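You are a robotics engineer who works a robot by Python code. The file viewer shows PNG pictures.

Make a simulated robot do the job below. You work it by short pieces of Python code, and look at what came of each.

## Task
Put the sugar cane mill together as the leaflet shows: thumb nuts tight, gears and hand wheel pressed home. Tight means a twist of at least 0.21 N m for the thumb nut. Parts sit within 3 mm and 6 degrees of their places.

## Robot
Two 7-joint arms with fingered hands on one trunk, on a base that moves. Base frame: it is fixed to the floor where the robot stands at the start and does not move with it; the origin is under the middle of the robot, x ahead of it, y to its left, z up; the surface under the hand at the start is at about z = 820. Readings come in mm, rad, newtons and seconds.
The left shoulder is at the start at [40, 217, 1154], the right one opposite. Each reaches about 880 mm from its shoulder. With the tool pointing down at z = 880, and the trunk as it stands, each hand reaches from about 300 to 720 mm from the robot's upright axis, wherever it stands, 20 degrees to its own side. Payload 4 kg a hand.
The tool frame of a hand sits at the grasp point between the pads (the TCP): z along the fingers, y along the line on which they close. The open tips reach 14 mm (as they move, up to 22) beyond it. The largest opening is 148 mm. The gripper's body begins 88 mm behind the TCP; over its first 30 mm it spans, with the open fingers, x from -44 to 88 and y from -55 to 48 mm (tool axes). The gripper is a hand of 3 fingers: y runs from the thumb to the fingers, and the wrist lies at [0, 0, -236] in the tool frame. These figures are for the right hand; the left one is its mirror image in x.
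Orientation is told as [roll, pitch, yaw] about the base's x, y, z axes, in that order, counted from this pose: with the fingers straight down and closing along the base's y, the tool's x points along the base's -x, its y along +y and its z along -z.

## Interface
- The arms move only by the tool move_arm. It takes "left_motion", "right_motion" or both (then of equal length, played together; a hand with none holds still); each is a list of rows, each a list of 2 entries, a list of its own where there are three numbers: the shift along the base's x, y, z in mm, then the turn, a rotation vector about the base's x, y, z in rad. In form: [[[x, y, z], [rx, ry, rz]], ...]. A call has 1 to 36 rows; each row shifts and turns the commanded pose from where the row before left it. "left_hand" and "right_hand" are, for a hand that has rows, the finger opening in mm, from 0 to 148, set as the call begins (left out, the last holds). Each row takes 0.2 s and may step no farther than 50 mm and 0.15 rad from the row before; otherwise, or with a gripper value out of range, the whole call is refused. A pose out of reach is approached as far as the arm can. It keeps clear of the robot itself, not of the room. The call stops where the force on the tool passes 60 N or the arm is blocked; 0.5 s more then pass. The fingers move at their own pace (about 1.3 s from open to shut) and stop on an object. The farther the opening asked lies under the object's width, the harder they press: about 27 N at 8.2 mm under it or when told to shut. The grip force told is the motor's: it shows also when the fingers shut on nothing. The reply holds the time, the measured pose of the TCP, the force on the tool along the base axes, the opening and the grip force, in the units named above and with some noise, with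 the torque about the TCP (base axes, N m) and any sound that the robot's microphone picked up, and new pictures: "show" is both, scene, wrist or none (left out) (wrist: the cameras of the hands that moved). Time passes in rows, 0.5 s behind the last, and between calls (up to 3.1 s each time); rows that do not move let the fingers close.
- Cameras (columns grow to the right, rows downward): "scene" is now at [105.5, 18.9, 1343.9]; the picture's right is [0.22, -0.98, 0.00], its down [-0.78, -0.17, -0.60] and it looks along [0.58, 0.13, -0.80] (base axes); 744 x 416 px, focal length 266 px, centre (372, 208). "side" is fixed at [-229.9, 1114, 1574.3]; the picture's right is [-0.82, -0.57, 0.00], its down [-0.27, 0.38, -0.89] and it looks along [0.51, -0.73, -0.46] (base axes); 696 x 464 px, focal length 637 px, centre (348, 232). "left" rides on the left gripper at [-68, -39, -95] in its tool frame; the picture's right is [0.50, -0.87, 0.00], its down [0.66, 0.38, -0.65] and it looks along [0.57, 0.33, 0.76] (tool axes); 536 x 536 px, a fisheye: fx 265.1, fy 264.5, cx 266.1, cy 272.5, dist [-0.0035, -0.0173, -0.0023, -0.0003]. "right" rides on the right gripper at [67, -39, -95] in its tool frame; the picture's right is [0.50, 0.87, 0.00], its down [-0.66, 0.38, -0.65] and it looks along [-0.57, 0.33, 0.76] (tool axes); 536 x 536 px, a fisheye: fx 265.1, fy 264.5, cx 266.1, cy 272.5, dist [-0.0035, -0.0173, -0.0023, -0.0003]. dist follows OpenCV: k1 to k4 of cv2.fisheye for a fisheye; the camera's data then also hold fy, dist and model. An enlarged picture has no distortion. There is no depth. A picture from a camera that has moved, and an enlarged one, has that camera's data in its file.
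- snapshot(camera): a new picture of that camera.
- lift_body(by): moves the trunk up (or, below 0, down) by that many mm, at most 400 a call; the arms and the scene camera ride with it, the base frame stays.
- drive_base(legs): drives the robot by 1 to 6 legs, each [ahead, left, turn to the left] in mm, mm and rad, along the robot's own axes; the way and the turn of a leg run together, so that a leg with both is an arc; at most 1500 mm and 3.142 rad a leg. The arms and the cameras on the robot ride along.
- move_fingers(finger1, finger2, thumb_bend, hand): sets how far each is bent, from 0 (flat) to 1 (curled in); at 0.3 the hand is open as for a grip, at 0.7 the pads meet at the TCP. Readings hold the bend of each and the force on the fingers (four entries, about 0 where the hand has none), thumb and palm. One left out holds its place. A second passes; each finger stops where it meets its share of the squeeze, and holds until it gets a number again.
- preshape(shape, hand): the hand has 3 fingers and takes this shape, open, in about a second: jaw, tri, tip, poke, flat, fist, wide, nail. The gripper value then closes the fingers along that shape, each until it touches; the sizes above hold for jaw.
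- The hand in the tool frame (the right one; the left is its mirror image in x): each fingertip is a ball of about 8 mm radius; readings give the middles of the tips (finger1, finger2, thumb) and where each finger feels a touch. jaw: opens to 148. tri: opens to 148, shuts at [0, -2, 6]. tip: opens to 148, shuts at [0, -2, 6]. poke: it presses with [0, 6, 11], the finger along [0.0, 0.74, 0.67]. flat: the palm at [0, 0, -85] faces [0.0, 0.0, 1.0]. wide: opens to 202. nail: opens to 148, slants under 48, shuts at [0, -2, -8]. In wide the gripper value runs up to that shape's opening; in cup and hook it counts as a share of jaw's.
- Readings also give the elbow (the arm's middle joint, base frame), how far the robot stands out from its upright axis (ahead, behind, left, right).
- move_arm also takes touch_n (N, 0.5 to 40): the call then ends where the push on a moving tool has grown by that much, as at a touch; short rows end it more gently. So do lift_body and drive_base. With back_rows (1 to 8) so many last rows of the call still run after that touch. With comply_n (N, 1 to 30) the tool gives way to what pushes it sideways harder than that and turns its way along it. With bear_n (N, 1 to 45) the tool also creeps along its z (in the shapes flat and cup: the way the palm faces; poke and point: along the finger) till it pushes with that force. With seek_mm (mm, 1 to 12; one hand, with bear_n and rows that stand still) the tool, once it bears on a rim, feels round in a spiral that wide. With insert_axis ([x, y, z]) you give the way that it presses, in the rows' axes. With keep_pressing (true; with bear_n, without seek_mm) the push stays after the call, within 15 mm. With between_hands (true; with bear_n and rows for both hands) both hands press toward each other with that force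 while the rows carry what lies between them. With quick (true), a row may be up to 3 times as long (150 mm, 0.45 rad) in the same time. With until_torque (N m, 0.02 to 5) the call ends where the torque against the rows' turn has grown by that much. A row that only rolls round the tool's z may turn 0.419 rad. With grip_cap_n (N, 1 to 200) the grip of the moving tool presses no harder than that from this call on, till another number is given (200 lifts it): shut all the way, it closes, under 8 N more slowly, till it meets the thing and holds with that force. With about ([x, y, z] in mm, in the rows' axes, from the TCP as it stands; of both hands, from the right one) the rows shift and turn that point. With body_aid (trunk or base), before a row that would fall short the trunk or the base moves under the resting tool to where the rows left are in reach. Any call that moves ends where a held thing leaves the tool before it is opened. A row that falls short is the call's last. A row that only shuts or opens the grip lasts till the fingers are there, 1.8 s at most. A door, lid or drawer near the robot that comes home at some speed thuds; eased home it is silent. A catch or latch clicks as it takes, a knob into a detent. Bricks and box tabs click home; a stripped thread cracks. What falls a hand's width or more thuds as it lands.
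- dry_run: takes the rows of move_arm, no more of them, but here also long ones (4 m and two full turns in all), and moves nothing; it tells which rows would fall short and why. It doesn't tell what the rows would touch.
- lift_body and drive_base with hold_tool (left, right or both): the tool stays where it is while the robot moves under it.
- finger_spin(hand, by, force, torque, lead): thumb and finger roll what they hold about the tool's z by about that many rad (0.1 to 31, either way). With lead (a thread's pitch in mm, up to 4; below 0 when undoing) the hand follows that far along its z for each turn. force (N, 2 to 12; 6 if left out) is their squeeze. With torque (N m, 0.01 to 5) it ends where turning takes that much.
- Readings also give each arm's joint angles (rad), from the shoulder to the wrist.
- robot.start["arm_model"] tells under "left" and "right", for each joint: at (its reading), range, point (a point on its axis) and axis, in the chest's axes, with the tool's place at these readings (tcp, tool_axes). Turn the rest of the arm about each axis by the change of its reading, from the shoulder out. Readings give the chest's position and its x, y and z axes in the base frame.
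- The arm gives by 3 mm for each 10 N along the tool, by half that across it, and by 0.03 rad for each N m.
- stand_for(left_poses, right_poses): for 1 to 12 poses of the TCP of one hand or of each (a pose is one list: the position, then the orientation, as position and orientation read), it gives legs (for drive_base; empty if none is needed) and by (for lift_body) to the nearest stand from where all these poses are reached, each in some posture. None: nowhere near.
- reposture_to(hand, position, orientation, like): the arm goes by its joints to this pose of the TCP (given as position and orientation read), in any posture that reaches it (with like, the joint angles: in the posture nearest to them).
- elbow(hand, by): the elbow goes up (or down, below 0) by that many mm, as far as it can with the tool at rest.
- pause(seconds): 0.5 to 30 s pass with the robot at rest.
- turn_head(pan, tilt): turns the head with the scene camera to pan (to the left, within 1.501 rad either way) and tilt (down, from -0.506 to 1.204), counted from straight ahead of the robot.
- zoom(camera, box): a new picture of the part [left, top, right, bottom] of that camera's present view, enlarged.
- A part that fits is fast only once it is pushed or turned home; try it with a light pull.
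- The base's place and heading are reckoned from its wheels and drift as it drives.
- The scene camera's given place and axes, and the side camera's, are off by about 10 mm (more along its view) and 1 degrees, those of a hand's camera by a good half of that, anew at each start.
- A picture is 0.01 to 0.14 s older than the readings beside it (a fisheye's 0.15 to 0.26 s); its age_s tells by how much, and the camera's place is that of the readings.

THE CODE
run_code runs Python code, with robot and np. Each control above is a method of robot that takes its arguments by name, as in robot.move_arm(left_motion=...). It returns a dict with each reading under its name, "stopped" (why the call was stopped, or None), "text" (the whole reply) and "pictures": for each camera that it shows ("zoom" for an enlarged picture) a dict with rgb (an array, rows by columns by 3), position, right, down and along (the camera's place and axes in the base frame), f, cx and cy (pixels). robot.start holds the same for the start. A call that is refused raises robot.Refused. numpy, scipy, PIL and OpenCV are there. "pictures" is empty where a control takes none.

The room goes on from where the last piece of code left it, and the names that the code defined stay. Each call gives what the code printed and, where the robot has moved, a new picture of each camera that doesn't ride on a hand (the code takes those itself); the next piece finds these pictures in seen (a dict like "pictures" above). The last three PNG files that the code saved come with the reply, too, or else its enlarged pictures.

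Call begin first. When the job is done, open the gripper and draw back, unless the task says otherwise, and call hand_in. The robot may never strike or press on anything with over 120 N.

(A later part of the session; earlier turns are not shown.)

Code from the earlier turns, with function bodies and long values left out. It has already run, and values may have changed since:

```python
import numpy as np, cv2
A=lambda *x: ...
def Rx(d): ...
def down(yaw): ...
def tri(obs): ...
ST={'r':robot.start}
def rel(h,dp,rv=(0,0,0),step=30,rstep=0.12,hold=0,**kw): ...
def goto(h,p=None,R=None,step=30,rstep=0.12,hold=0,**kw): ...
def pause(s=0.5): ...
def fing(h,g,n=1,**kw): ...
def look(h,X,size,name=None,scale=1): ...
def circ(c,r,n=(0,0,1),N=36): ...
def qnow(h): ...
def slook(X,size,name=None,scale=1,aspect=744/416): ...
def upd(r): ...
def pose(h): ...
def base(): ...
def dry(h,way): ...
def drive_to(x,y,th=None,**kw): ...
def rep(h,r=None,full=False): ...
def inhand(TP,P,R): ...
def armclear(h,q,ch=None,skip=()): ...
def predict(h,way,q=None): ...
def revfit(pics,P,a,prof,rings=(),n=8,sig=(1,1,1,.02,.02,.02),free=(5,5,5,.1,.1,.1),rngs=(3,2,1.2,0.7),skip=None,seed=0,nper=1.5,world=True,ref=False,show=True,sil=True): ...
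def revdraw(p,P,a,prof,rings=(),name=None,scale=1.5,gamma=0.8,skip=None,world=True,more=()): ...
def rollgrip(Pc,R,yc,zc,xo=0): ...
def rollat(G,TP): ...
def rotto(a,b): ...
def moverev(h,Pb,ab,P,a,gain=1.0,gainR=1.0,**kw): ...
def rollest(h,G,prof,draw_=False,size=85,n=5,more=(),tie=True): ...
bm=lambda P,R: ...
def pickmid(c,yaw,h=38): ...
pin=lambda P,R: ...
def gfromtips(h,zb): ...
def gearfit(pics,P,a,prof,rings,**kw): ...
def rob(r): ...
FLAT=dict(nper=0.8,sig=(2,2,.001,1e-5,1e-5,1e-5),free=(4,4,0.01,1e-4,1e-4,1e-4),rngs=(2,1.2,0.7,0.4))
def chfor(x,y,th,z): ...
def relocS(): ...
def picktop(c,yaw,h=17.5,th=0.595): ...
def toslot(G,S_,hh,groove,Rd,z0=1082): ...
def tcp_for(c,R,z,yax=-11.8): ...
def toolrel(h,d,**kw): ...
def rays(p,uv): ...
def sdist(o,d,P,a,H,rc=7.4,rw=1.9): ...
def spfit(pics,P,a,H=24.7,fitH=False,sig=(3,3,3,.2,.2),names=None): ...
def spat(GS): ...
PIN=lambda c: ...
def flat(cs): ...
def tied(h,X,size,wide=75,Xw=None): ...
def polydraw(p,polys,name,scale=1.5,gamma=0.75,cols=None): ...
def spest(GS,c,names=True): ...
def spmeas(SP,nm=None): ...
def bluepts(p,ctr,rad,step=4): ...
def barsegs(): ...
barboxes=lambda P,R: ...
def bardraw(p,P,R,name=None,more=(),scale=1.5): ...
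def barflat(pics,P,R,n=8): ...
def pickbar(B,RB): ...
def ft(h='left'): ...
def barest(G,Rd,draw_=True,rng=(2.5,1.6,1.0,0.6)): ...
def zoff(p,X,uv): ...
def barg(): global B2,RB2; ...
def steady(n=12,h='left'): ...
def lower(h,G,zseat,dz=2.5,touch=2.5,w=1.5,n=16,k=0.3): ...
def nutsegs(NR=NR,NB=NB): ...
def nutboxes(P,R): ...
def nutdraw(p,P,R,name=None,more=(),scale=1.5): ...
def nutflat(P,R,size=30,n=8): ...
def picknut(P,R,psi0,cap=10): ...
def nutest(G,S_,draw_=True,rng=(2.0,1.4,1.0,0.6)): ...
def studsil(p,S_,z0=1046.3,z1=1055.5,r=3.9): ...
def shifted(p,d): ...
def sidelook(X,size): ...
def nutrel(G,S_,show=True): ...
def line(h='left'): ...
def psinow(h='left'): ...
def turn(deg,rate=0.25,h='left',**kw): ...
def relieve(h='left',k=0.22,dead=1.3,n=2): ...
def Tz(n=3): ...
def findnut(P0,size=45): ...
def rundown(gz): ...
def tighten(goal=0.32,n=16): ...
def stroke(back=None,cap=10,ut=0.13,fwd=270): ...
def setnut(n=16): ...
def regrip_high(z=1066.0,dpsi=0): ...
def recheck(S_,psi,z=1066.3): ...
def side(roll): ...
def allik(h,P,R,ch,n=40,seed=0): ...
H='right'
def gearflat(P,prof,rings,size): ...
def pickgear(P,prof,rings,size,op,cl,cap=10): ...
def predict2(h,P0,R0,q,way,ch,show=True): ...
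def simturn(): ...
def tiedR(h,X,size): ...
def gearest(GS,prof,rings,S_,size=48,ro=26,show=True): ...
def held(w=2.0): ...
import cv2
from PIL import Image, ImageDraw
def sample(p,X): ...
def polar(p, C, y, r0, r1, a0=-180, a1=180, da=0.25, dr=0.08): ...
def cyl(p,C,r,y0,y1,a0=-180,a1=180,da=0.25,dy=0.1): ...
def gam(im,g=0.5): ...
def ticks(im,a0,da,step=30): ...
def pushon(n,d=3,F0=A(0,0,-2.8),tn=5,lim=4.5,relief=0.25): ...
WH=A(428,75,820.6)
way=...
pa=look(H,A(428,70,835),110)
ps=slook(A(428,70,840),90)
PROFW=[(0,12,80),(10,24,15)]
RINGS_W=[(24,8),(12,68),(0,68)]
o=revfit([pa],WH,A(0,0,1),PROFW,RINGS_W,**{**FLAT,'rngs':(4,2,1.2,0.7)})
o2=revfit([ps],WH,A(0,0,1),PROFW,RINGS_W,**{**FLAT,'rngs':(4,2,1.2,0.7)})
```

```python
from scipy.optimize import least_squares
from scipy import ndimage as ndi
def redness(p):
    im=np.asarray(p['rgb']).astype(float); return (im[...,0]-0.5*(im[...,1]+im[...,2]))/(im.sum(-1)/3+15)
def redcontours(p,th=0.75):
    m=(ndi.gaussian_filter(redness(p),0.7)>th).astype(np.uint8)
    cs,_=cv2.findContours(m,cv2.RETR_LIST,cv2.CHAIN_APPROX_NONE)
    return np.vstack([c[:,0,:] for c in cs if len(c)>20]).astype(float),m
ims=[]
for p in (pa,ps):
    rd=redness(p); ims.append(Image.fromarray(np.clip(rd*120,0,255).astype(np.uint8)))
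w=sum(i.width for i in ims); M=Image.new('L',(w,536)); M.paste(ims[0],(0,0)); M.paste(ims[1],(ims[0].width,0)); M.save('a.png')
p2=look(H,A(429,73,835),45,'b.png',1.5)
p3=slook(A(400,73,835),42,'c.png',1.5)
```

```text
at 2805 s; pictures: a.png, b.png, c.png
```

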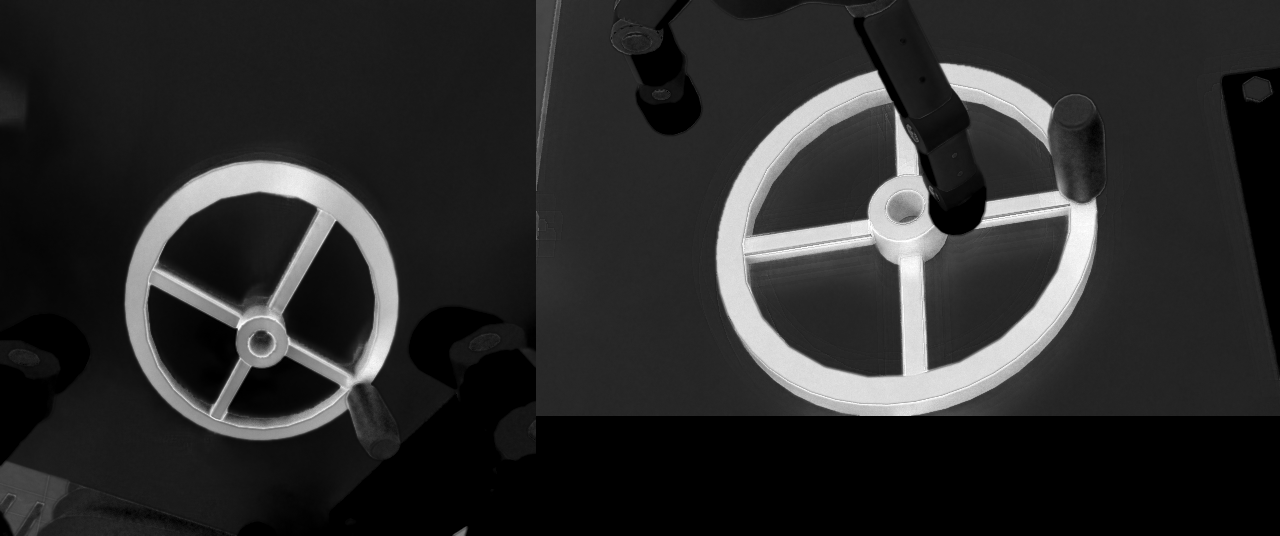

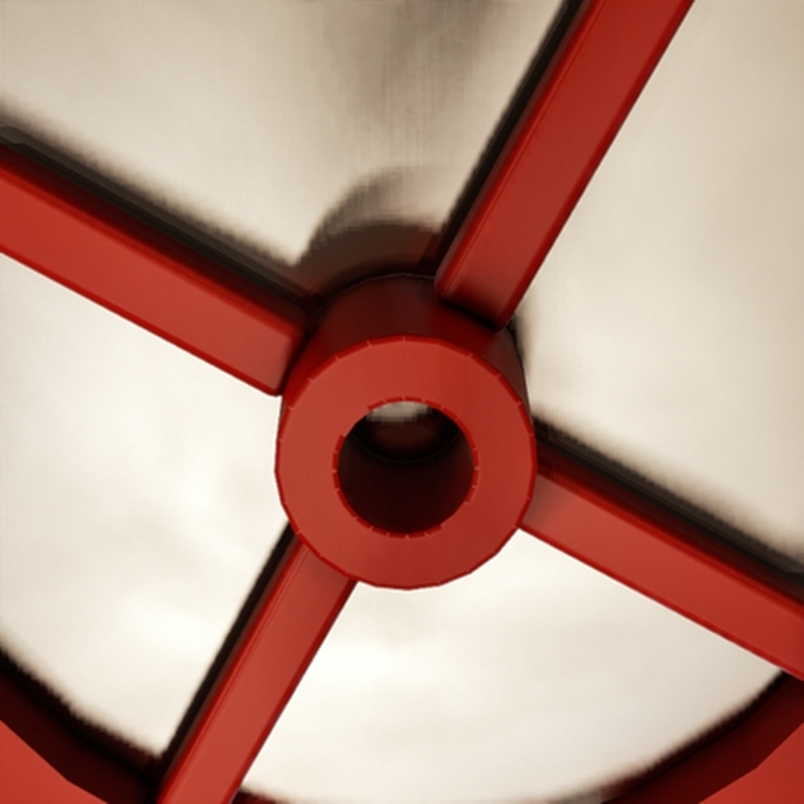

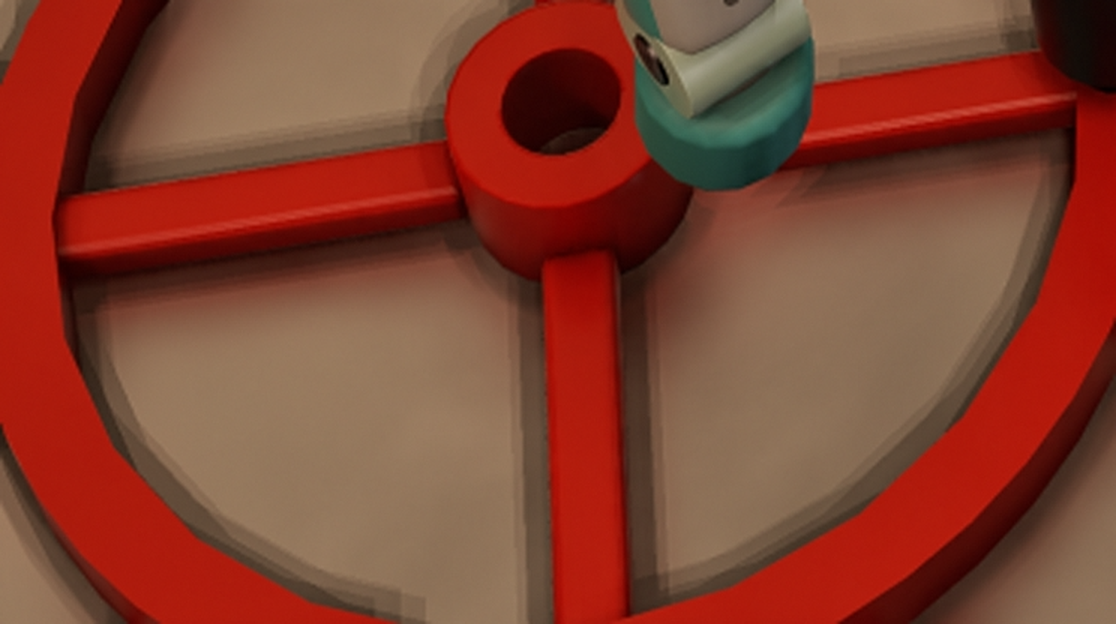

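```python
def rays(p,uv):
    d=(uv[:,0:1]-p['cx'])/p['f']*np.array(p['right'])+(uv[:,1:2]-p['cy'])/p['f']*np.array(p['down'])+np.array(p['along'])
    return np.array(p['position']),d
def frame(a):
    a=a/np.linalg.norm(a); u=np.cross(a,A(1,0,0)); u/=np.linalg.norm(u); return np.array([np.cross(u,a),u,a]).T
def raddist(p,uv,P,a,z0,z1):
    o,d=rays(p,uv); F=frame(a); o=(o-P)@F; d=d@F
    zs=np.linspace(z0,z1,13); t=(zs[None]-o[2])/d[:,2:3]
    return np.hypot(o[0]+t*d[:,0:1],o[1]+t*d[:,1:2])
def subcont(p,th=0.7):
    rd=ndi.gaussian_filter(redness(p),0.6); big=cv2.resize(rd,None,fx=3,fy=3,interpolation=cv2.INTER_LINEAR)
    cs,_=cv2.findContours((big>th).astype(np.uint8),cv2.RETR_LIST,cv2.CHAIN_APPROX_NONE)
    uv=(np.vstack([c[::3,0,:] for c in cs if len(c)>60]).astype(float)+0.5)/3-0.5
    hh,ww=rd.shape; return uv[(uv[:,0]>2)&(uv[:,1]>2)&(uv[:,0]<ww-3)&(uv[:,1]<hh-3)]
cont=[subcont(pa),subcont(ps)]; C=[A(429.3,73.4,820.6),A(427.5,72,820.6)]; Z1=A(0,0,1)
x=np.array([0,0,0,0,81,12.5,68.])
for tol in (3,2,1):
    sel=[]
    for k,p in enumerate((pa,ps)):
        rd=raddist(p,cont[k],C[k]+A(x[2*k],x[2*k+1],0),Z1,0,x[5]); sel.append((np.abs(rd.min(1)-x[4])<tol,np.abs(rd.max(1)-x[6])<tol))
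    def f(x):
        out=[]
        for k,p in enumerate((pa,ps)):
            rd=raddist(p,cont[k],C[k]+A(x[2*k],x[2*k+1],0),Z1,0,x[5]); out+=[rd.min(1)[sel[k][0]]-x[4],rd.max(1)[sel[k][1]]-x[6]]
        return np.concatenate(out)
    s=least_squares(f,x,loss='soft_l1',f_scale=0.3); x=s.x; print(x.round(2),np.median(np.abs(s.fun)).round(2),len(s.fun))
WH=C[0]+A(x[0],x[1],0); WHs=C[1]+A(x[2],x[3],0); print(WH,WHs)
PROFW=[(0,x[5],x[4]),(0,24,15)]; RINGS_W=[(24,8),(x[5],x[6])]
revdraw(p2,WH,Z1,PROFW,RINGS_W,'a.png',more=[circ(WH+A(0,0,z),15,Z1) for z in (0,10)])
revdraw(p3,WHs,Z1,PROFW,RINGS_W,'b.png',more=[circ(WHs+A(0,0,z),15,Z1) for z in (0,10)])
print('crank top',tri([pa,ps],[(577/1.5,670/1.5),(806/1.5,166/1.5)]) )
```

```text
[-1.15 -0.41  0.4  -0.73 81.93 11.2  69.96] 0.22 2704
[-1.31 -0.47  0.52 -0.79 82.01 11.01 70.14] 0.23 2840
[-1.25 -0.54  0.5  -0.8  82.01 11.05 70.12] 0.21 2702
[428.05  72.86 820.6 ] [428.   71.2 820.6]
Traceback (most recent call last):
  File "code273", line 31, in <module>
    print('crank top',tri([pa,ps],[(577/1.5,670/1.5),(806/1.5,166/1.5)]) )
                      ~~~^^^^^^^^^^^^^^^^^^^^^^^^^^^^^^^^^^^^^^^^^^^^^^^
TypeError: tri() takes 1 positional argument but 2 were given
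at 2805 s; pictures: a.png, b.png
```

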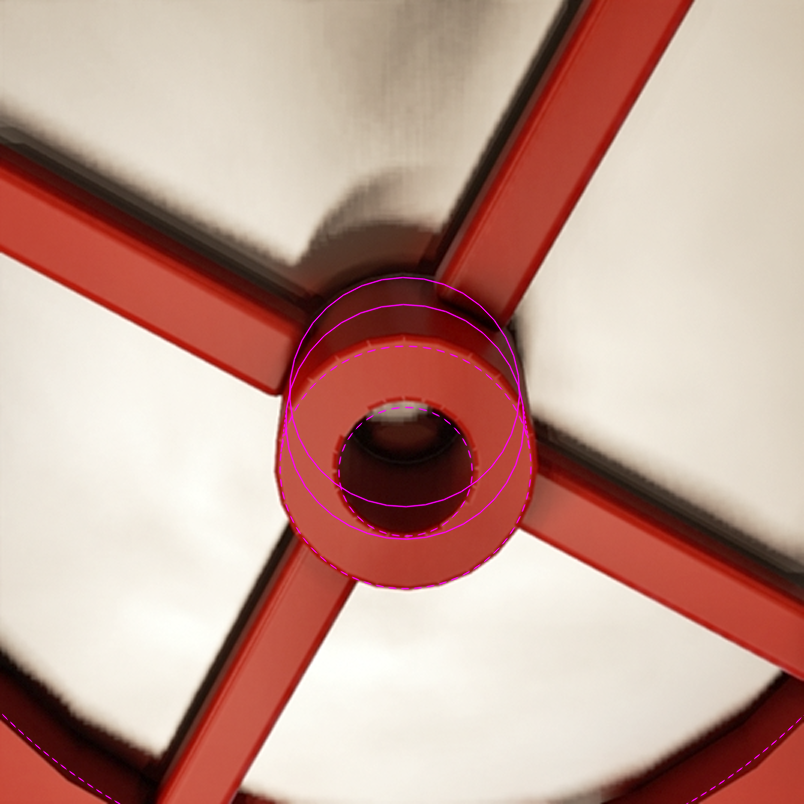

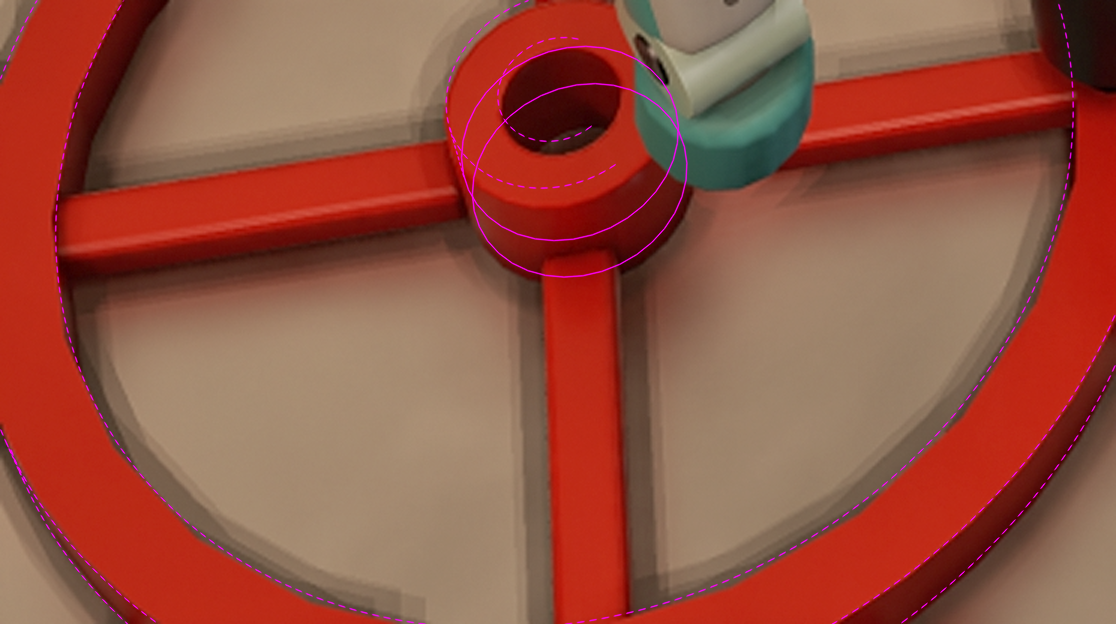

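```python
PROFW=[(0,11,81.9),(0,21.7,15.55)]; RINGS_W=[(21.7,8.3),(11,70.2)]
HUBP=[(8,21.7,15.55)]; HUBR=[(21.7,8.3)]
fing(H,48)
r=goto(H,A(WH[0],WH[1],868),down(180),step=8,touch_n=3); pause(); line(H); print(qnow(H),armclear(H,qnow(H))[:3])
def hubflat(P):
    pause(); pa=look(H,P+A(0,0,12),40); o=revfit([pa],P,A(0,0,1),HUBP,HUBR,show=False,**FLAT); return o[0],pa
P,pa=hubflat(WH); g=inhand(pose(H),P,np.eye(3))[0]; print('g',g)
toolrel(H,(g[0],g[1],g[2]-30),step=3,touch_n=2)
P,pa=hubflat(P); g=inhand(pose(H),P,np.eye(3))[0]; print('g',g)
toolrel(H,(g[0],g[1],0),step=2)
r=rel(H,(0,0,-14),step=1,touch_n=2); pause(); rep(H,full=True)
P,pa=hubflat(P); g=inhand(pose(H),P,np.eye(3))[0]; print('g',g)
revdraw(pa,P,Z1,HUBP,HUBR,'a.png'); ps=slook(A(428,60,860),75,'b.png',1.5)
```

```text
[427.7  68.7 870. ] psi -180.0 F [ 0.2 -0.1  0.3] T [0.01, 0.01, 0.01] [0.1, 0.0, 0.0] q7 -0.501  
[ 1.43  0.25 -1.82  1.55 -2.16  1.52 -0.5 ] [(39, 'fore', 'nuts'), (49, 'fore', 'mill'), (67, 'palm', 'crank')]
g [ 0.36 -3.16 49.41]
g [ 1.3   2.84 28.19]
   >> stopped in row 6 (right hand): the force on the tool changed by as much as was asked; the commanded pose now lies on the row's line, as far along as the tool got
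right pos [428.7  70.3 843.8] z [-0.0, 0.003, -1.0] x [1. 0. 0.] F [0.43, 0.1, 0.69] T [0.0, -0.02, -0.03] gap 48.2 grip 0.1 stop: None
   tips [[26.9, 16.2, 5.4], [-28.1, 16.4, 5.8], [0.7, -30.5, 4.8]] ff [0.0, 0.0, 0.0, 0.1] bend [0.57, 0.57, 0.57] touch None 
   q [1.374, 0.239, -1.815, 1.504, -2.192, 1.503, -0.515] elb [ 378. -193. 1170.]
g [ 0.24 -0.59 24.  ]
at 2818 s; pictures: scene, side, a.png, b.png
```

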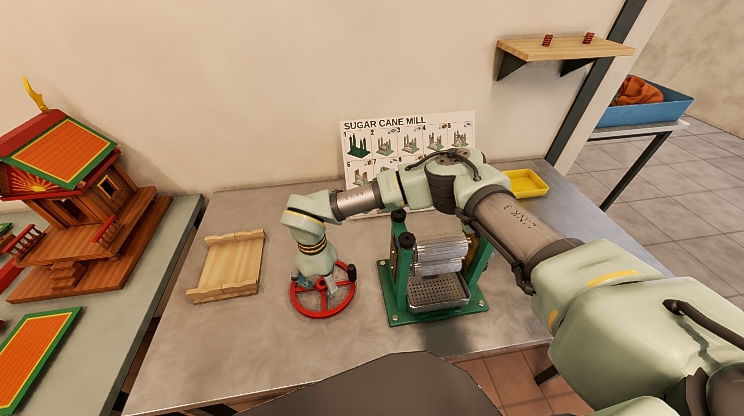

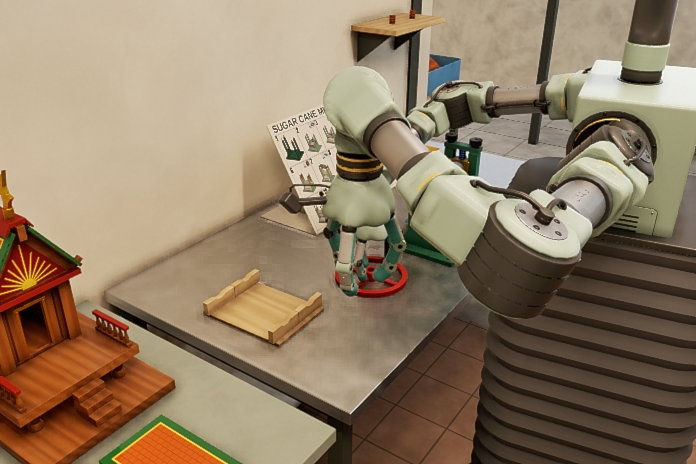

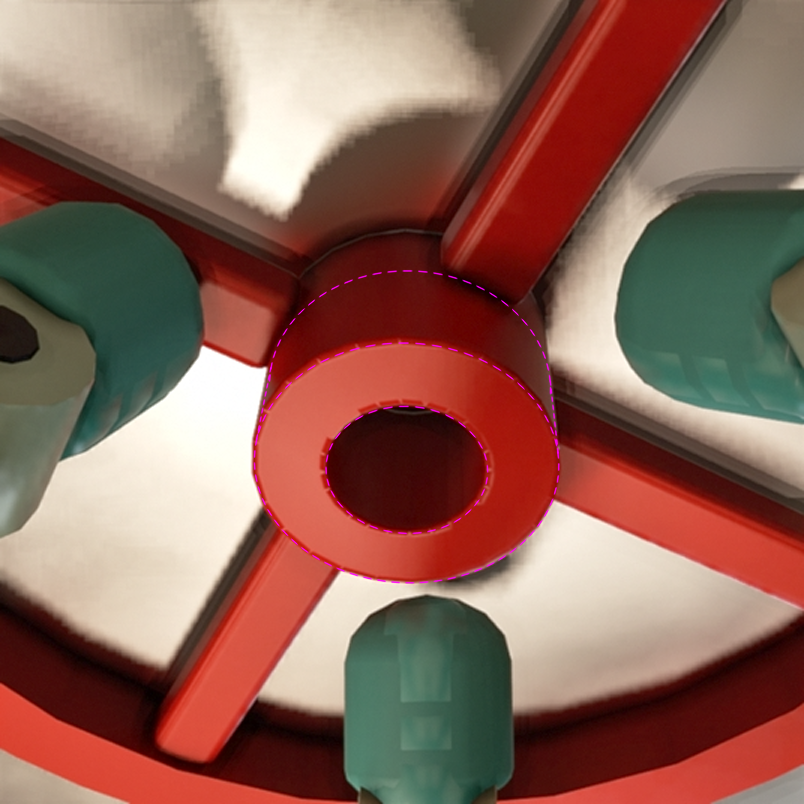

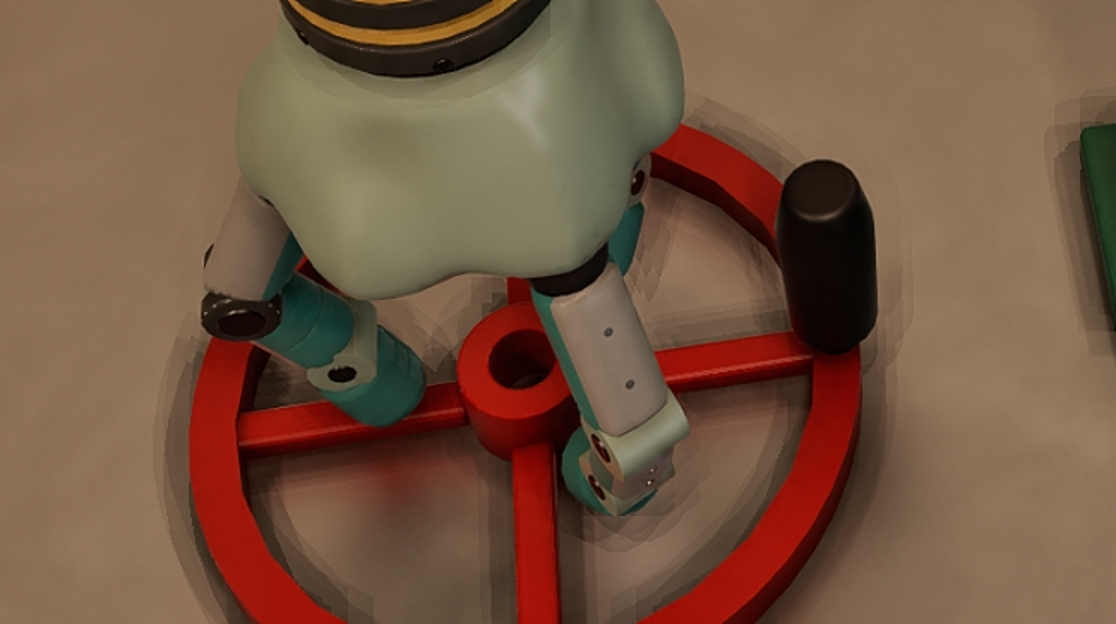

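```python
print(armclear(H,qnow(H))[:3])
fing(H,8,n=3,grip_cap_n=20); steady(6,H); rep(H,full=True)
rel(H,(0,0,3),step=1); steady(4,H); rep(H,full=True)
rel(H,(0,0,7),step=1); steady(6,H); rep(H,full=True)
def wheelfit(pics,P,a,tols=(6,3,1.5,1),show=True):
    conts=[subcont(p) for p in pics]; F=frame(a); x=np.zeros(5)
    def par(x): return P+x[:3], (a+F[:,0]*x[3]+F[:,1]*x[4])/np.linalg.norm(a+F[:,0]*x[3]+F[:,1]*x[4])
    for tol in tols:
        Pc,ac=par(x); sel=[]
        for p,c in zip(pics,conts):
            rd=raddist(p,c,Pc,ac,0,11.05); sel.append((c[np.abs(rd.min(1)-82)<tol],c[np.abs(rd.max(1)-70.1)<tol]))
        def f(x):
            Pc,ac=par(x); out=[]
            for p,(c1,c2) in zip(pics,sel): out+=[raddist(p,c1,Pc,ac,0,11.05).min(1)-82,raddist(p,c2,Pc,ac,0,11.05).max(1)-70.1]
            return np.concatenate(out)
        s=least_squares(f,x,loss='cauchy',f_scale=0.4,x_scale=[1,1,1,0.01,0.01]); x=s.x
    Pc,ac=par(x)
    if show: print('  wheel',Pc.round(2),ac.round(3).tolist(),'n',len(s.fun),'med',np.median(np.abs(s.fun)).round(2))
    return Pc,ac
pause(); pa=look(H,P+A(0,0,15),130); ps=slook(A(428,70,845),100)
Pw,aw=wheelfit([pa],P+A(0,0,9),Z1); revdraw(pa,Pw,aw,PROFW,RINGS_W,'a.png')
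Ps_,as_=wheelfit([ps],P+A(0,0,9),Z1); revdraw(ps,Ps_,as_,PROFW,RINGS_W,'b.png')
Pt,Rt=pose(H); print(Rt.T@(Pw-Pt),Rt.T@aw)
```

```text
[(21, 'fore', 'nuts'), (32, 'fore', 'mill'), (49, 'palm', 'crank')]
   [[16.6, 10.3, 5.9], [-17.5, 10.6, 6.0], [-0.1, -19.5, 5.9]] [11.5, 12.9, 15.0] 13.9 [ 0.3  0.6 -0.1]
   [[16.6, 10.3, 5.9], [-17.5, 10.6, 6.0], [-0.1, -19.5, 5.9]] [11.6, 13.1, 15.0] 14.0 [ 0.4 -0.1 -0.1]
   [[16.6, 10.3, 5.9], [-17.5, 10.6, 6.0], [-0.5, -19.8, 4.8]] [11.3, 13.4, 13.8] 13.6 [0.1 0.1 0.2]
   [[16.6, 10.3, 5.9], [-17.5, 10.6, 6.0], [-0.5, -19.8, 4.8]] [11.2, 13.4, 13.6] 14.0 [-0.4  0.   0.4]
   [[16.6, 10.3, 5.9], [-17.5, 10.6, 6.0], [-0.5, -19.8, 4.8]] [11.3, 13.5, 13.6] 14.2 [-0.5 -0.3 -0.5]
right pos [428.6  69.5 843.4] z [-0.0, 0.003, -1.0] x [1. 0. 0.] F [-0.5, -0.3, -0.49] T [0.03, 0.01, 0.0] gap 27.1 grip 14.2 stop: None
   tips [[16.6, 10.3, 5.9], [-17.5, 10.6, 6.0], [-0.5, -19.8, 4.8]] ff [11.3, 13.5, 13.6, 0.0] bend [0.64, 0.63, 0.63] touch [[11.3, 8.8, 5.2], [-13.1, 9.4, 5.9], [-1.7, -16.7, 6.1]] 
   q [1.374, 0.239, -1.815, 1.506, -2.192, 1.503, -0.513] elb [ 377. -194. 1168.]
   [[16.6, 10.3, 5.9], [-17.5, 10.6, 6.0], [-0.5, -19.8, 4.8]] [10.6, 13.2, 14.1] 14.0 [ 0.2 -0.  -1.3]
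   [[16.6, 10.3, 5.9], [-17.5, 10.6, 6.0], [-0.5, -19.8, 4.8]] [10.6, 13.2, 14.1] 13.9 [-0.3 -0.3 -1.3]
   [[16.6, 10.3, 5.9], [-17.5, 10.6, 6.0], [-0.5, -19.8, 4.8]] [10.7, 13.2, 14.1] 14.1 [ 0.5 -0.  -1.3]
right pos [427.7  71.9 848. ] z [-0.0, 0.004, -1.0] x [1. 0. 0.] F [0.53, -0.01, -1.33] T [0.05, -0.02, 0.01] gap 27.1 grip 14.1 stop: None
   tips [[16.6, 10.3, 5.9], [-17.5, 10.6, 6.0], [-0.5, -19.8, 4.8]] ff [10.7, 13.2, 14.1, 0.0] bend [0.64, 0.63, 0.63] touch [[11.8, 8.0, 4.9], [-12.8, 9.6, 6.2], [-1.2, -15.6, 7.2]] 
   q [1.377, 0.237, -1.813, 1.51, -2.19, 1.506, -0.511] elb [ 379. -193. 1173.]
   [[16.6, 10.3, 5.9], [-17.7, 10.3, 5.6], [-0.5, -19.8, 4.8]] [14.5, 18.4, 18.2] 19.6 [-0.5 -0.  -3.3]
   [[16.6, 10.3, 5.9], [-17.7, 10.3, 5.6], [-0.5, -19.8, 4.8]] [15.2, 18.5, 18.0] 20.1 [ 0.2 -0.1 -3.2]
   [[16.6, 10.3, 5.9], [-17.7, 10.3, 5.6], [-0.5, -19.8, 4.8]] [15.2, 18.5, 18.1] 20.0 [-0.   0.1 -3.3]
   [[16.6, 10.3, 5.9], [-17.7, 10.3, 5.6], [-0.5, -19.8, 4.8]] [15.3, 18.6, 18.1] 20.1 [-0.4  0.1 -3.2]
right pos [428.4  71.3 856.4] z [-0.0, 0.004, -1.0] x [1. 0. 0.] F [-0.35, 0.14, -3.17] T [0.03, -0.02, 0.0] gap 27.0 grip 20.1 stop: None
   tips [[16.6, 10.3, 5.9], [-17.7, 10.3, 5.6], [-0.5, -19.8, 4.8]] ff [15.3, 18.6, 18.1, 0.0] bend [0.64, 0.63, 0.63] touch [[11.8, 7.9, 4.5], [-14.2, 9.6, 4.8], [-0.9, -16.1, 6.7]] 
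   q [1.395, 0.241, -1.81, 1.522, -2.183, 1.518, -0.511] elb [ 378. -193. 1178.]
  wheel [428.3   70.69 831.04] [0.008, -0.021, 1.0] n 495 med 0.15
  wheel [428.21  71.24 831.54] [-0.001, -0.005, 1.0] n 837 med 0.17
[-0.08  0.64 25.35] [ 0.01  0.02 -1.  ]
at 2830 s; pictures: scene, side, a.png, b.png
```

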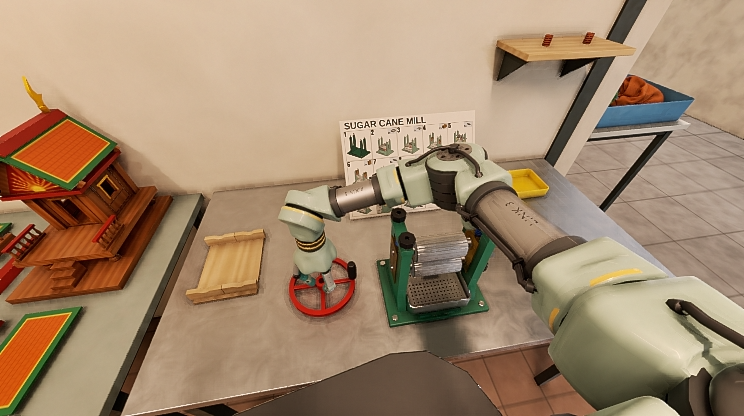

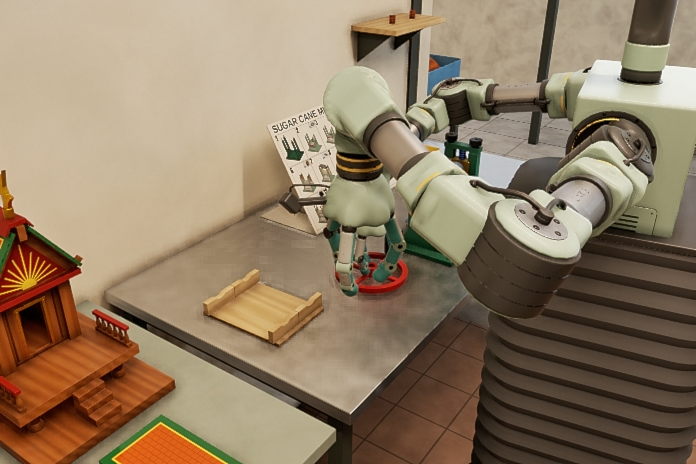

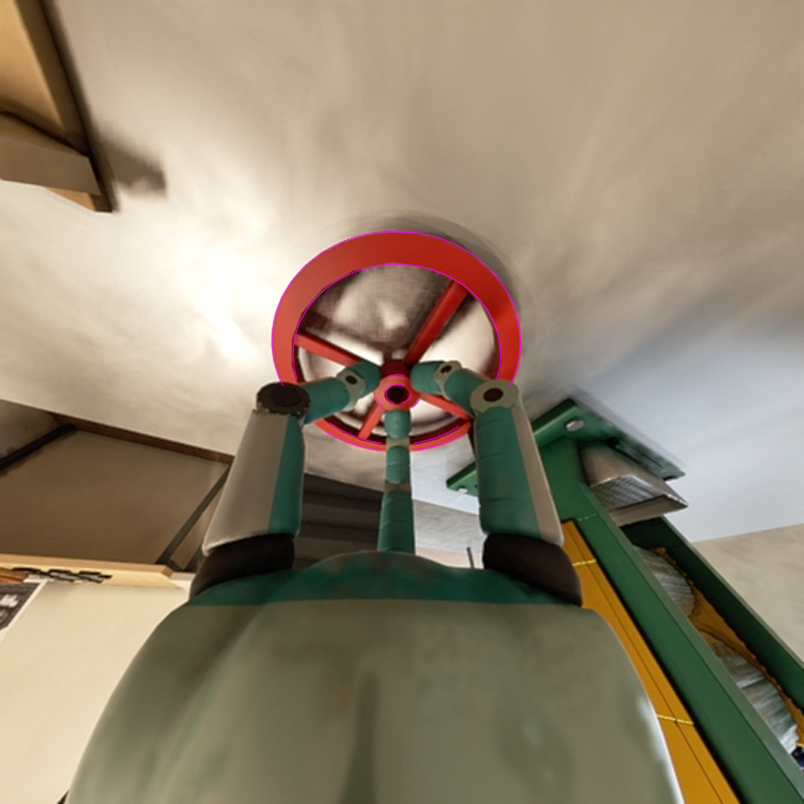

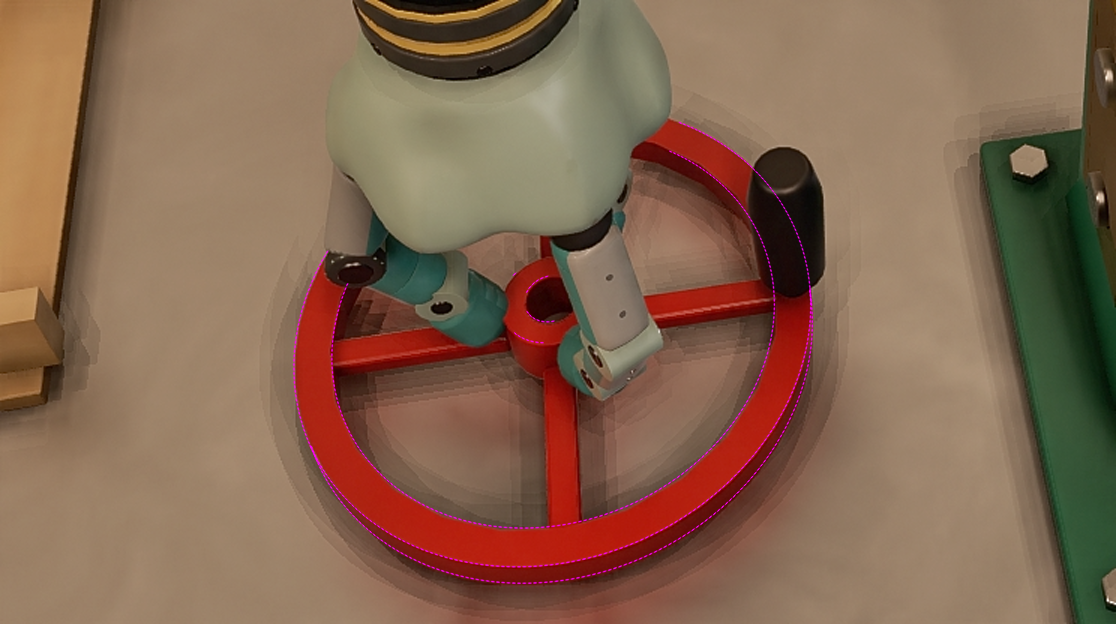

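```python
def wheelhand(G,name=None,size=95):
    pause(); Pt,Rt=pose(H); P0,a0=Pt+Rt@G[0],Rt@G[1]
    pa=look(H,P0+a0*8,size); Pw,aw=wheelfit([pa],P0,a0,show=False)
    if name: revdraw(pa,Pw,aw,PROFW,RINGS_W,name)
    G2=(Rt.T@(Pw-Pt),Rt.T@aw); print('  G',G2[0].round(2),G2[1].round(3).tolist(),[ST['r'][H+'_finger forces'][j] for j in(0,1,4)],ST['r'][H+'_grip_force']); return G2
GW=(A(0,0.6,25.3),A(0.01,0.02,-1))
G=wheelhand(GW)
pause(10); G=wheelhand(GW)
rel(H,(0,30,5),step=15); rel(H,(0,-30,0),step=15); G=wheelhand(GW)
pause(10); G=wheelhand(GW,'a.png')
```

```text
G [-0.31  0.3  24.83] [0.003, 0.011, -1.0] [15.2, 18.6, 18.0] 19.9
  G [-0.28  0.31 24.84] [0.024, 0.012, -1.0] [14.4, 19.9, 19.3] 20.1
  G [-0.62  0.3  25.2 ] [0.024, 0.012, -1.0] [14.3, 19.7, 19.1] 19.8
  G [-0.7   0.29 25.09] [0.016, 0.008, -1.0] [15.5, 20.2, 19.5] 19.9
at 2854 s; pictures: scene, side, a.png
```

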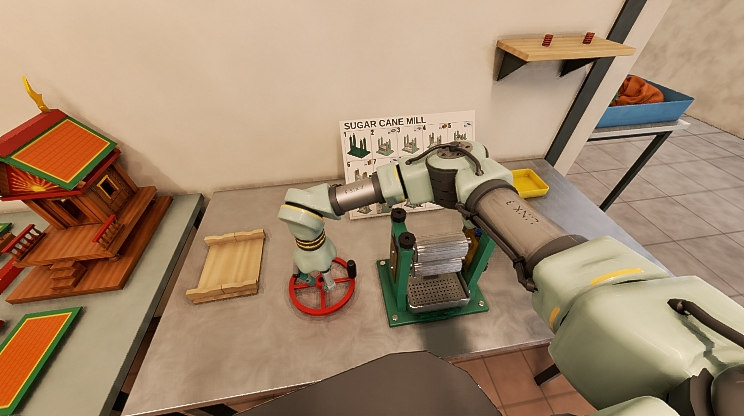

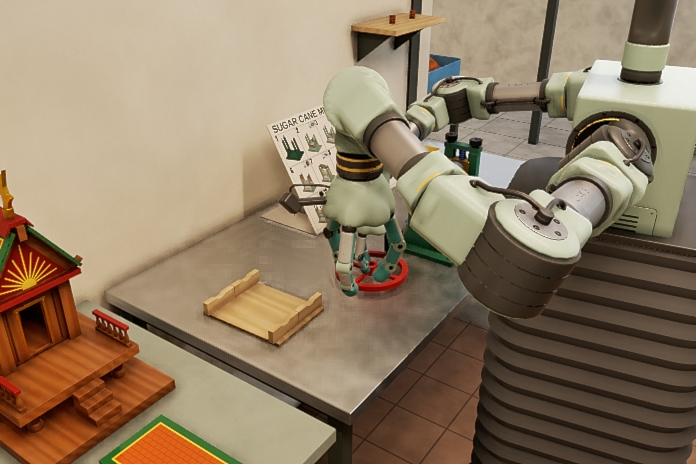

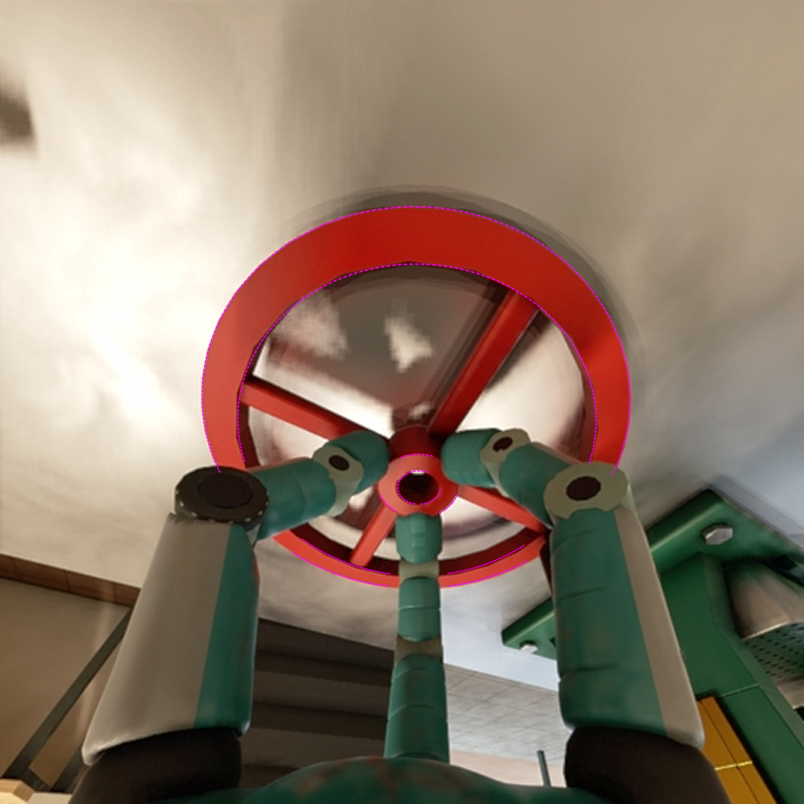

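```python
r=goto(H,A(428,72,1137),down(180),step=12); line(H); G=wheelhand(GW); print(qnow(H),armclear(H,qnow(H))[:2])
ok=abs(G[0][2]-25.1)<1 and np.linalg.norm(G[1][:2])<0.05
if ok:
    r=drive_to(-62,-372,10); print(ST['r']['stopped']); line(H)
    G=wheelhand(GW,'a.png')
```

```text
[ 426.    72.2 1137.3] psi 180.0 F [-0.5  0.1 -3.3] T [0.06, -0.04, 0.0] [16.0, 19.2, 19.3] q7 -0.716  
  G [-1.06  0.88 24.51] [0.034, 0.019, -0.999] [16.0, 19.4, 19.2] 20.0
[ 1.91  0.26 -1.65  1.57 -1.87  1.92 -0.72] [(218, 'palm', 'nuts'), (220, 'upper', 'nuts')]
base -55.0 -371.1 10.74 None
None
   [ 429.2 -300.8 1136.5] psi -180.0 F [-0.   1.4 -2.4] T [0.03, -0.02, 0.01] [16.0, 19.4, 19.1] q7 -0.716  
  G [-0.5  -0.38 24.26] [0.009, -0.003, -1.0] [16.1, 19.4, 19.0] 20.1
at 2863 s; pictures: scene, side, a.png
```

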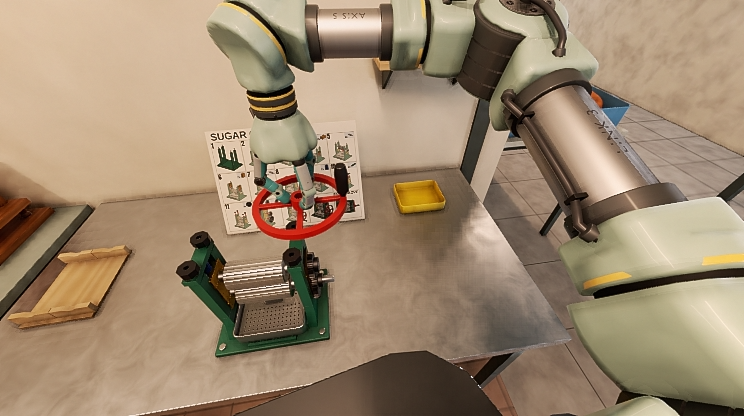

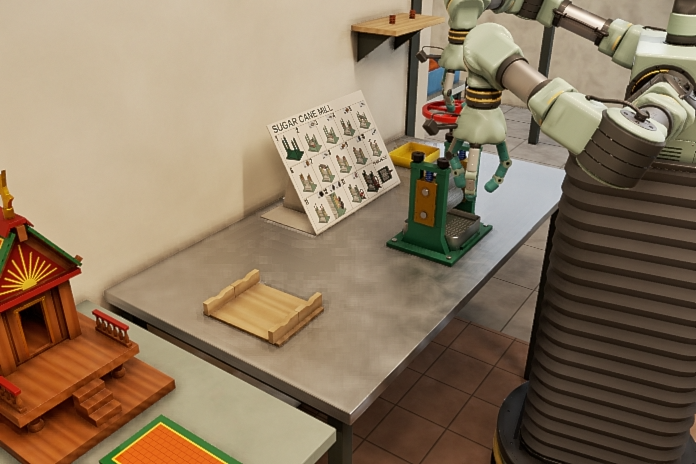

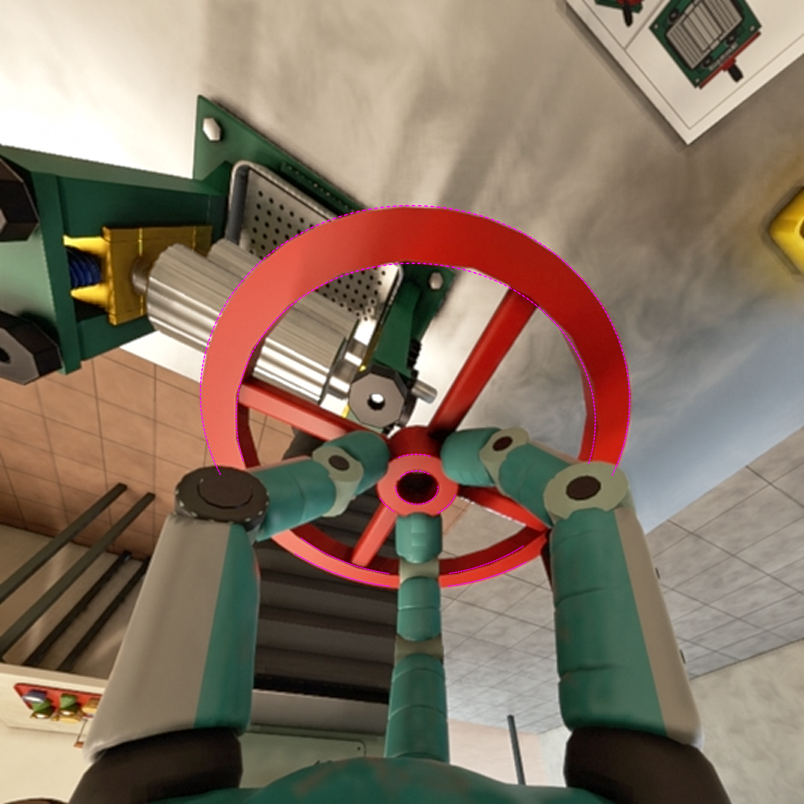

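```python
r=goto(H,A(430,-465,1137),down(180),step=12); line(H)
r=goto(H,A(440,-465,940),down(180),step=12); line(H); print(qnow(H),armclear(H,qnow(H))[:2])
upd(robot.turn_head(pan=0.0,tilt=0.70)); pause(); _=relocS(); print(base())
way=[(A(420,-450,940),Rx(45)@down(180)),(A(390,-435,932),side(0)),(A(389,-390,925),side(0)),(A(389,-335,925),side(0))]
P0,R0_=pose(H); predict(H,way); print(dry(H,way)['text'])
```

```text
[ 429.4 -465.3 1138.6] psi -180.0 F [ 0.2  0.2 -3. ] T [0.06, -0.01, 0.02] [16.0, 19.7, 18.4] q7 -0.86  
   !! off [0.64 0.6  3.8 ] [ 0.11 -0.11 -0.05]
   [ 439.4 -465.6  936.2] psi -180.0 F [ 0.1  0.5 -2.2] T [0.07, 0.02, -0.02] [16.8, 19.8, 18.3] q7 -0.661  
[ 1.57  0.69 -1.81  1.88 -2.12  1.6  -0.66] [(120, 'palm', 'nuts'), (129, 'palm', 'mill')]
reloc [683] d [-0.38 -1.08] yaw 0.083 resid [0.   0.   0.06]
(np.float64(-54.98289502456593), np.float64(-372.914606790259), np.float64(0.188861146294095))
   -> [ 420. -450.  940.] q [ 1.12  1.06 -1.44  1.93 -1.57  0.88 -1.  ] elb [ 262. -841. 1161.] err 0.000 (134, 'palm', 'nuts')
   -> [ 390. -435.  932.] q [ 0.4   0.93 -0.9   1.62 -0.63  1.01 -2.26] elb [ 184. -829. 1035.] err 0.000 (58, 'wrist', 'table')
   -> [ 389. -390.  925.] q [ 0.44  0.84 -0.94  1.63 -0.65  0.9  -2.2 ] elb [ 195. -805. 1017.] err 0.000 (51, 'wrist', 'table')
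   -> [ 389. -335.  925.] q [ 0.49  0.74 -1.    1.64 -0.68  0.77 -2.11] elb [ 212. -773. 1002.] err 0.000 (51, 'wrist', 'table')
dry: every row is in reach
every row is in reach
right fingertips at the last pose, as now bent (base frame): [[406.0, -334.0, 916.0], [371.0, -334.0, 915.0], [389.0, -334.0, 946.0]]
at 2872 s; pictures: scene, side, 4584_zoom.png
```

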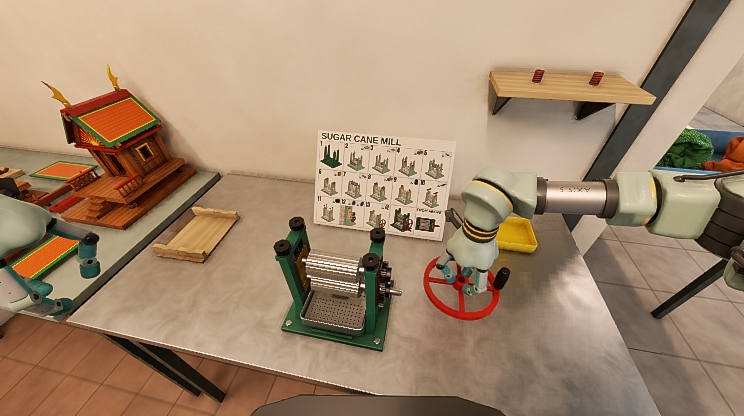

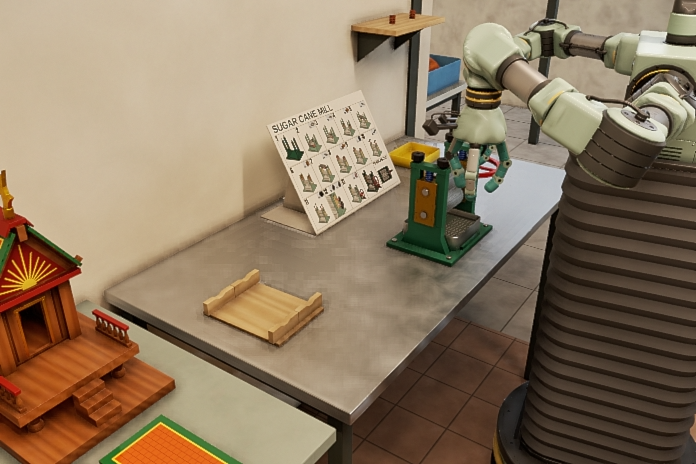

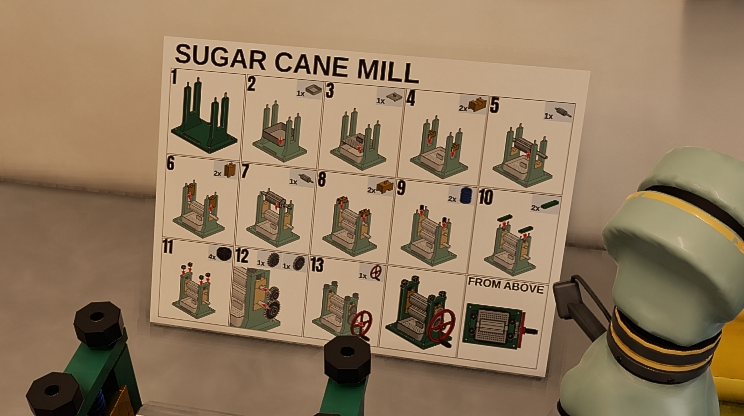

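```python
for P,R in way[:2]:
    r=goto(H,P,R,step=8,rstep=0.04); pause(); line(H); print('    q',qnow(H),armclear(H,qnow(H))[:2]); G=wheelhand(GW,'a.png')
    if r['stopped'] or not held() or np.linalg.norm(G[1][:2])>0.08: break
ps=slook(A(389,-390,925),110,'b.png',1.5)
```

```text
[ 419.  -448.6  941.2] psi 180.0 F [-0.1 -0.3 -3.2] T [0.0, -0.03, -0.03] [16.6, 20.5, 15.7] q7 -0.983  
    q [ 1.11  1.07 -1.43  1.95 -1.59  0.88 -0.98] [(166, 'palm', 'table'), (192, 'cam', 'nuts')]
  G [-0.55  0.7  24.59] [0.011, 0.024, -1.0] [16.7, 20.5, 15.7] 20.0
   [ 392.2 -434.3  930.2] psi 180.0 F [-0.3 -0.2 -2.6] T [-0.01, 0.02, 0.03] [17.1, 21.2, 14.0] q7 -2.225  
    q [ 0.37  0.91 -0.85  1.62 -0.67  1.02 -2.23] [(59, 'wrist', 'table'), (61, 'fore', 'table')]
  G [-1.46  1.94 24.9 ] [0.006, -0.011, -1.0] [17.0, 21.2, 14.1] 20.0
at 2884 s; pictures: scene, side, a.png, b.png
```

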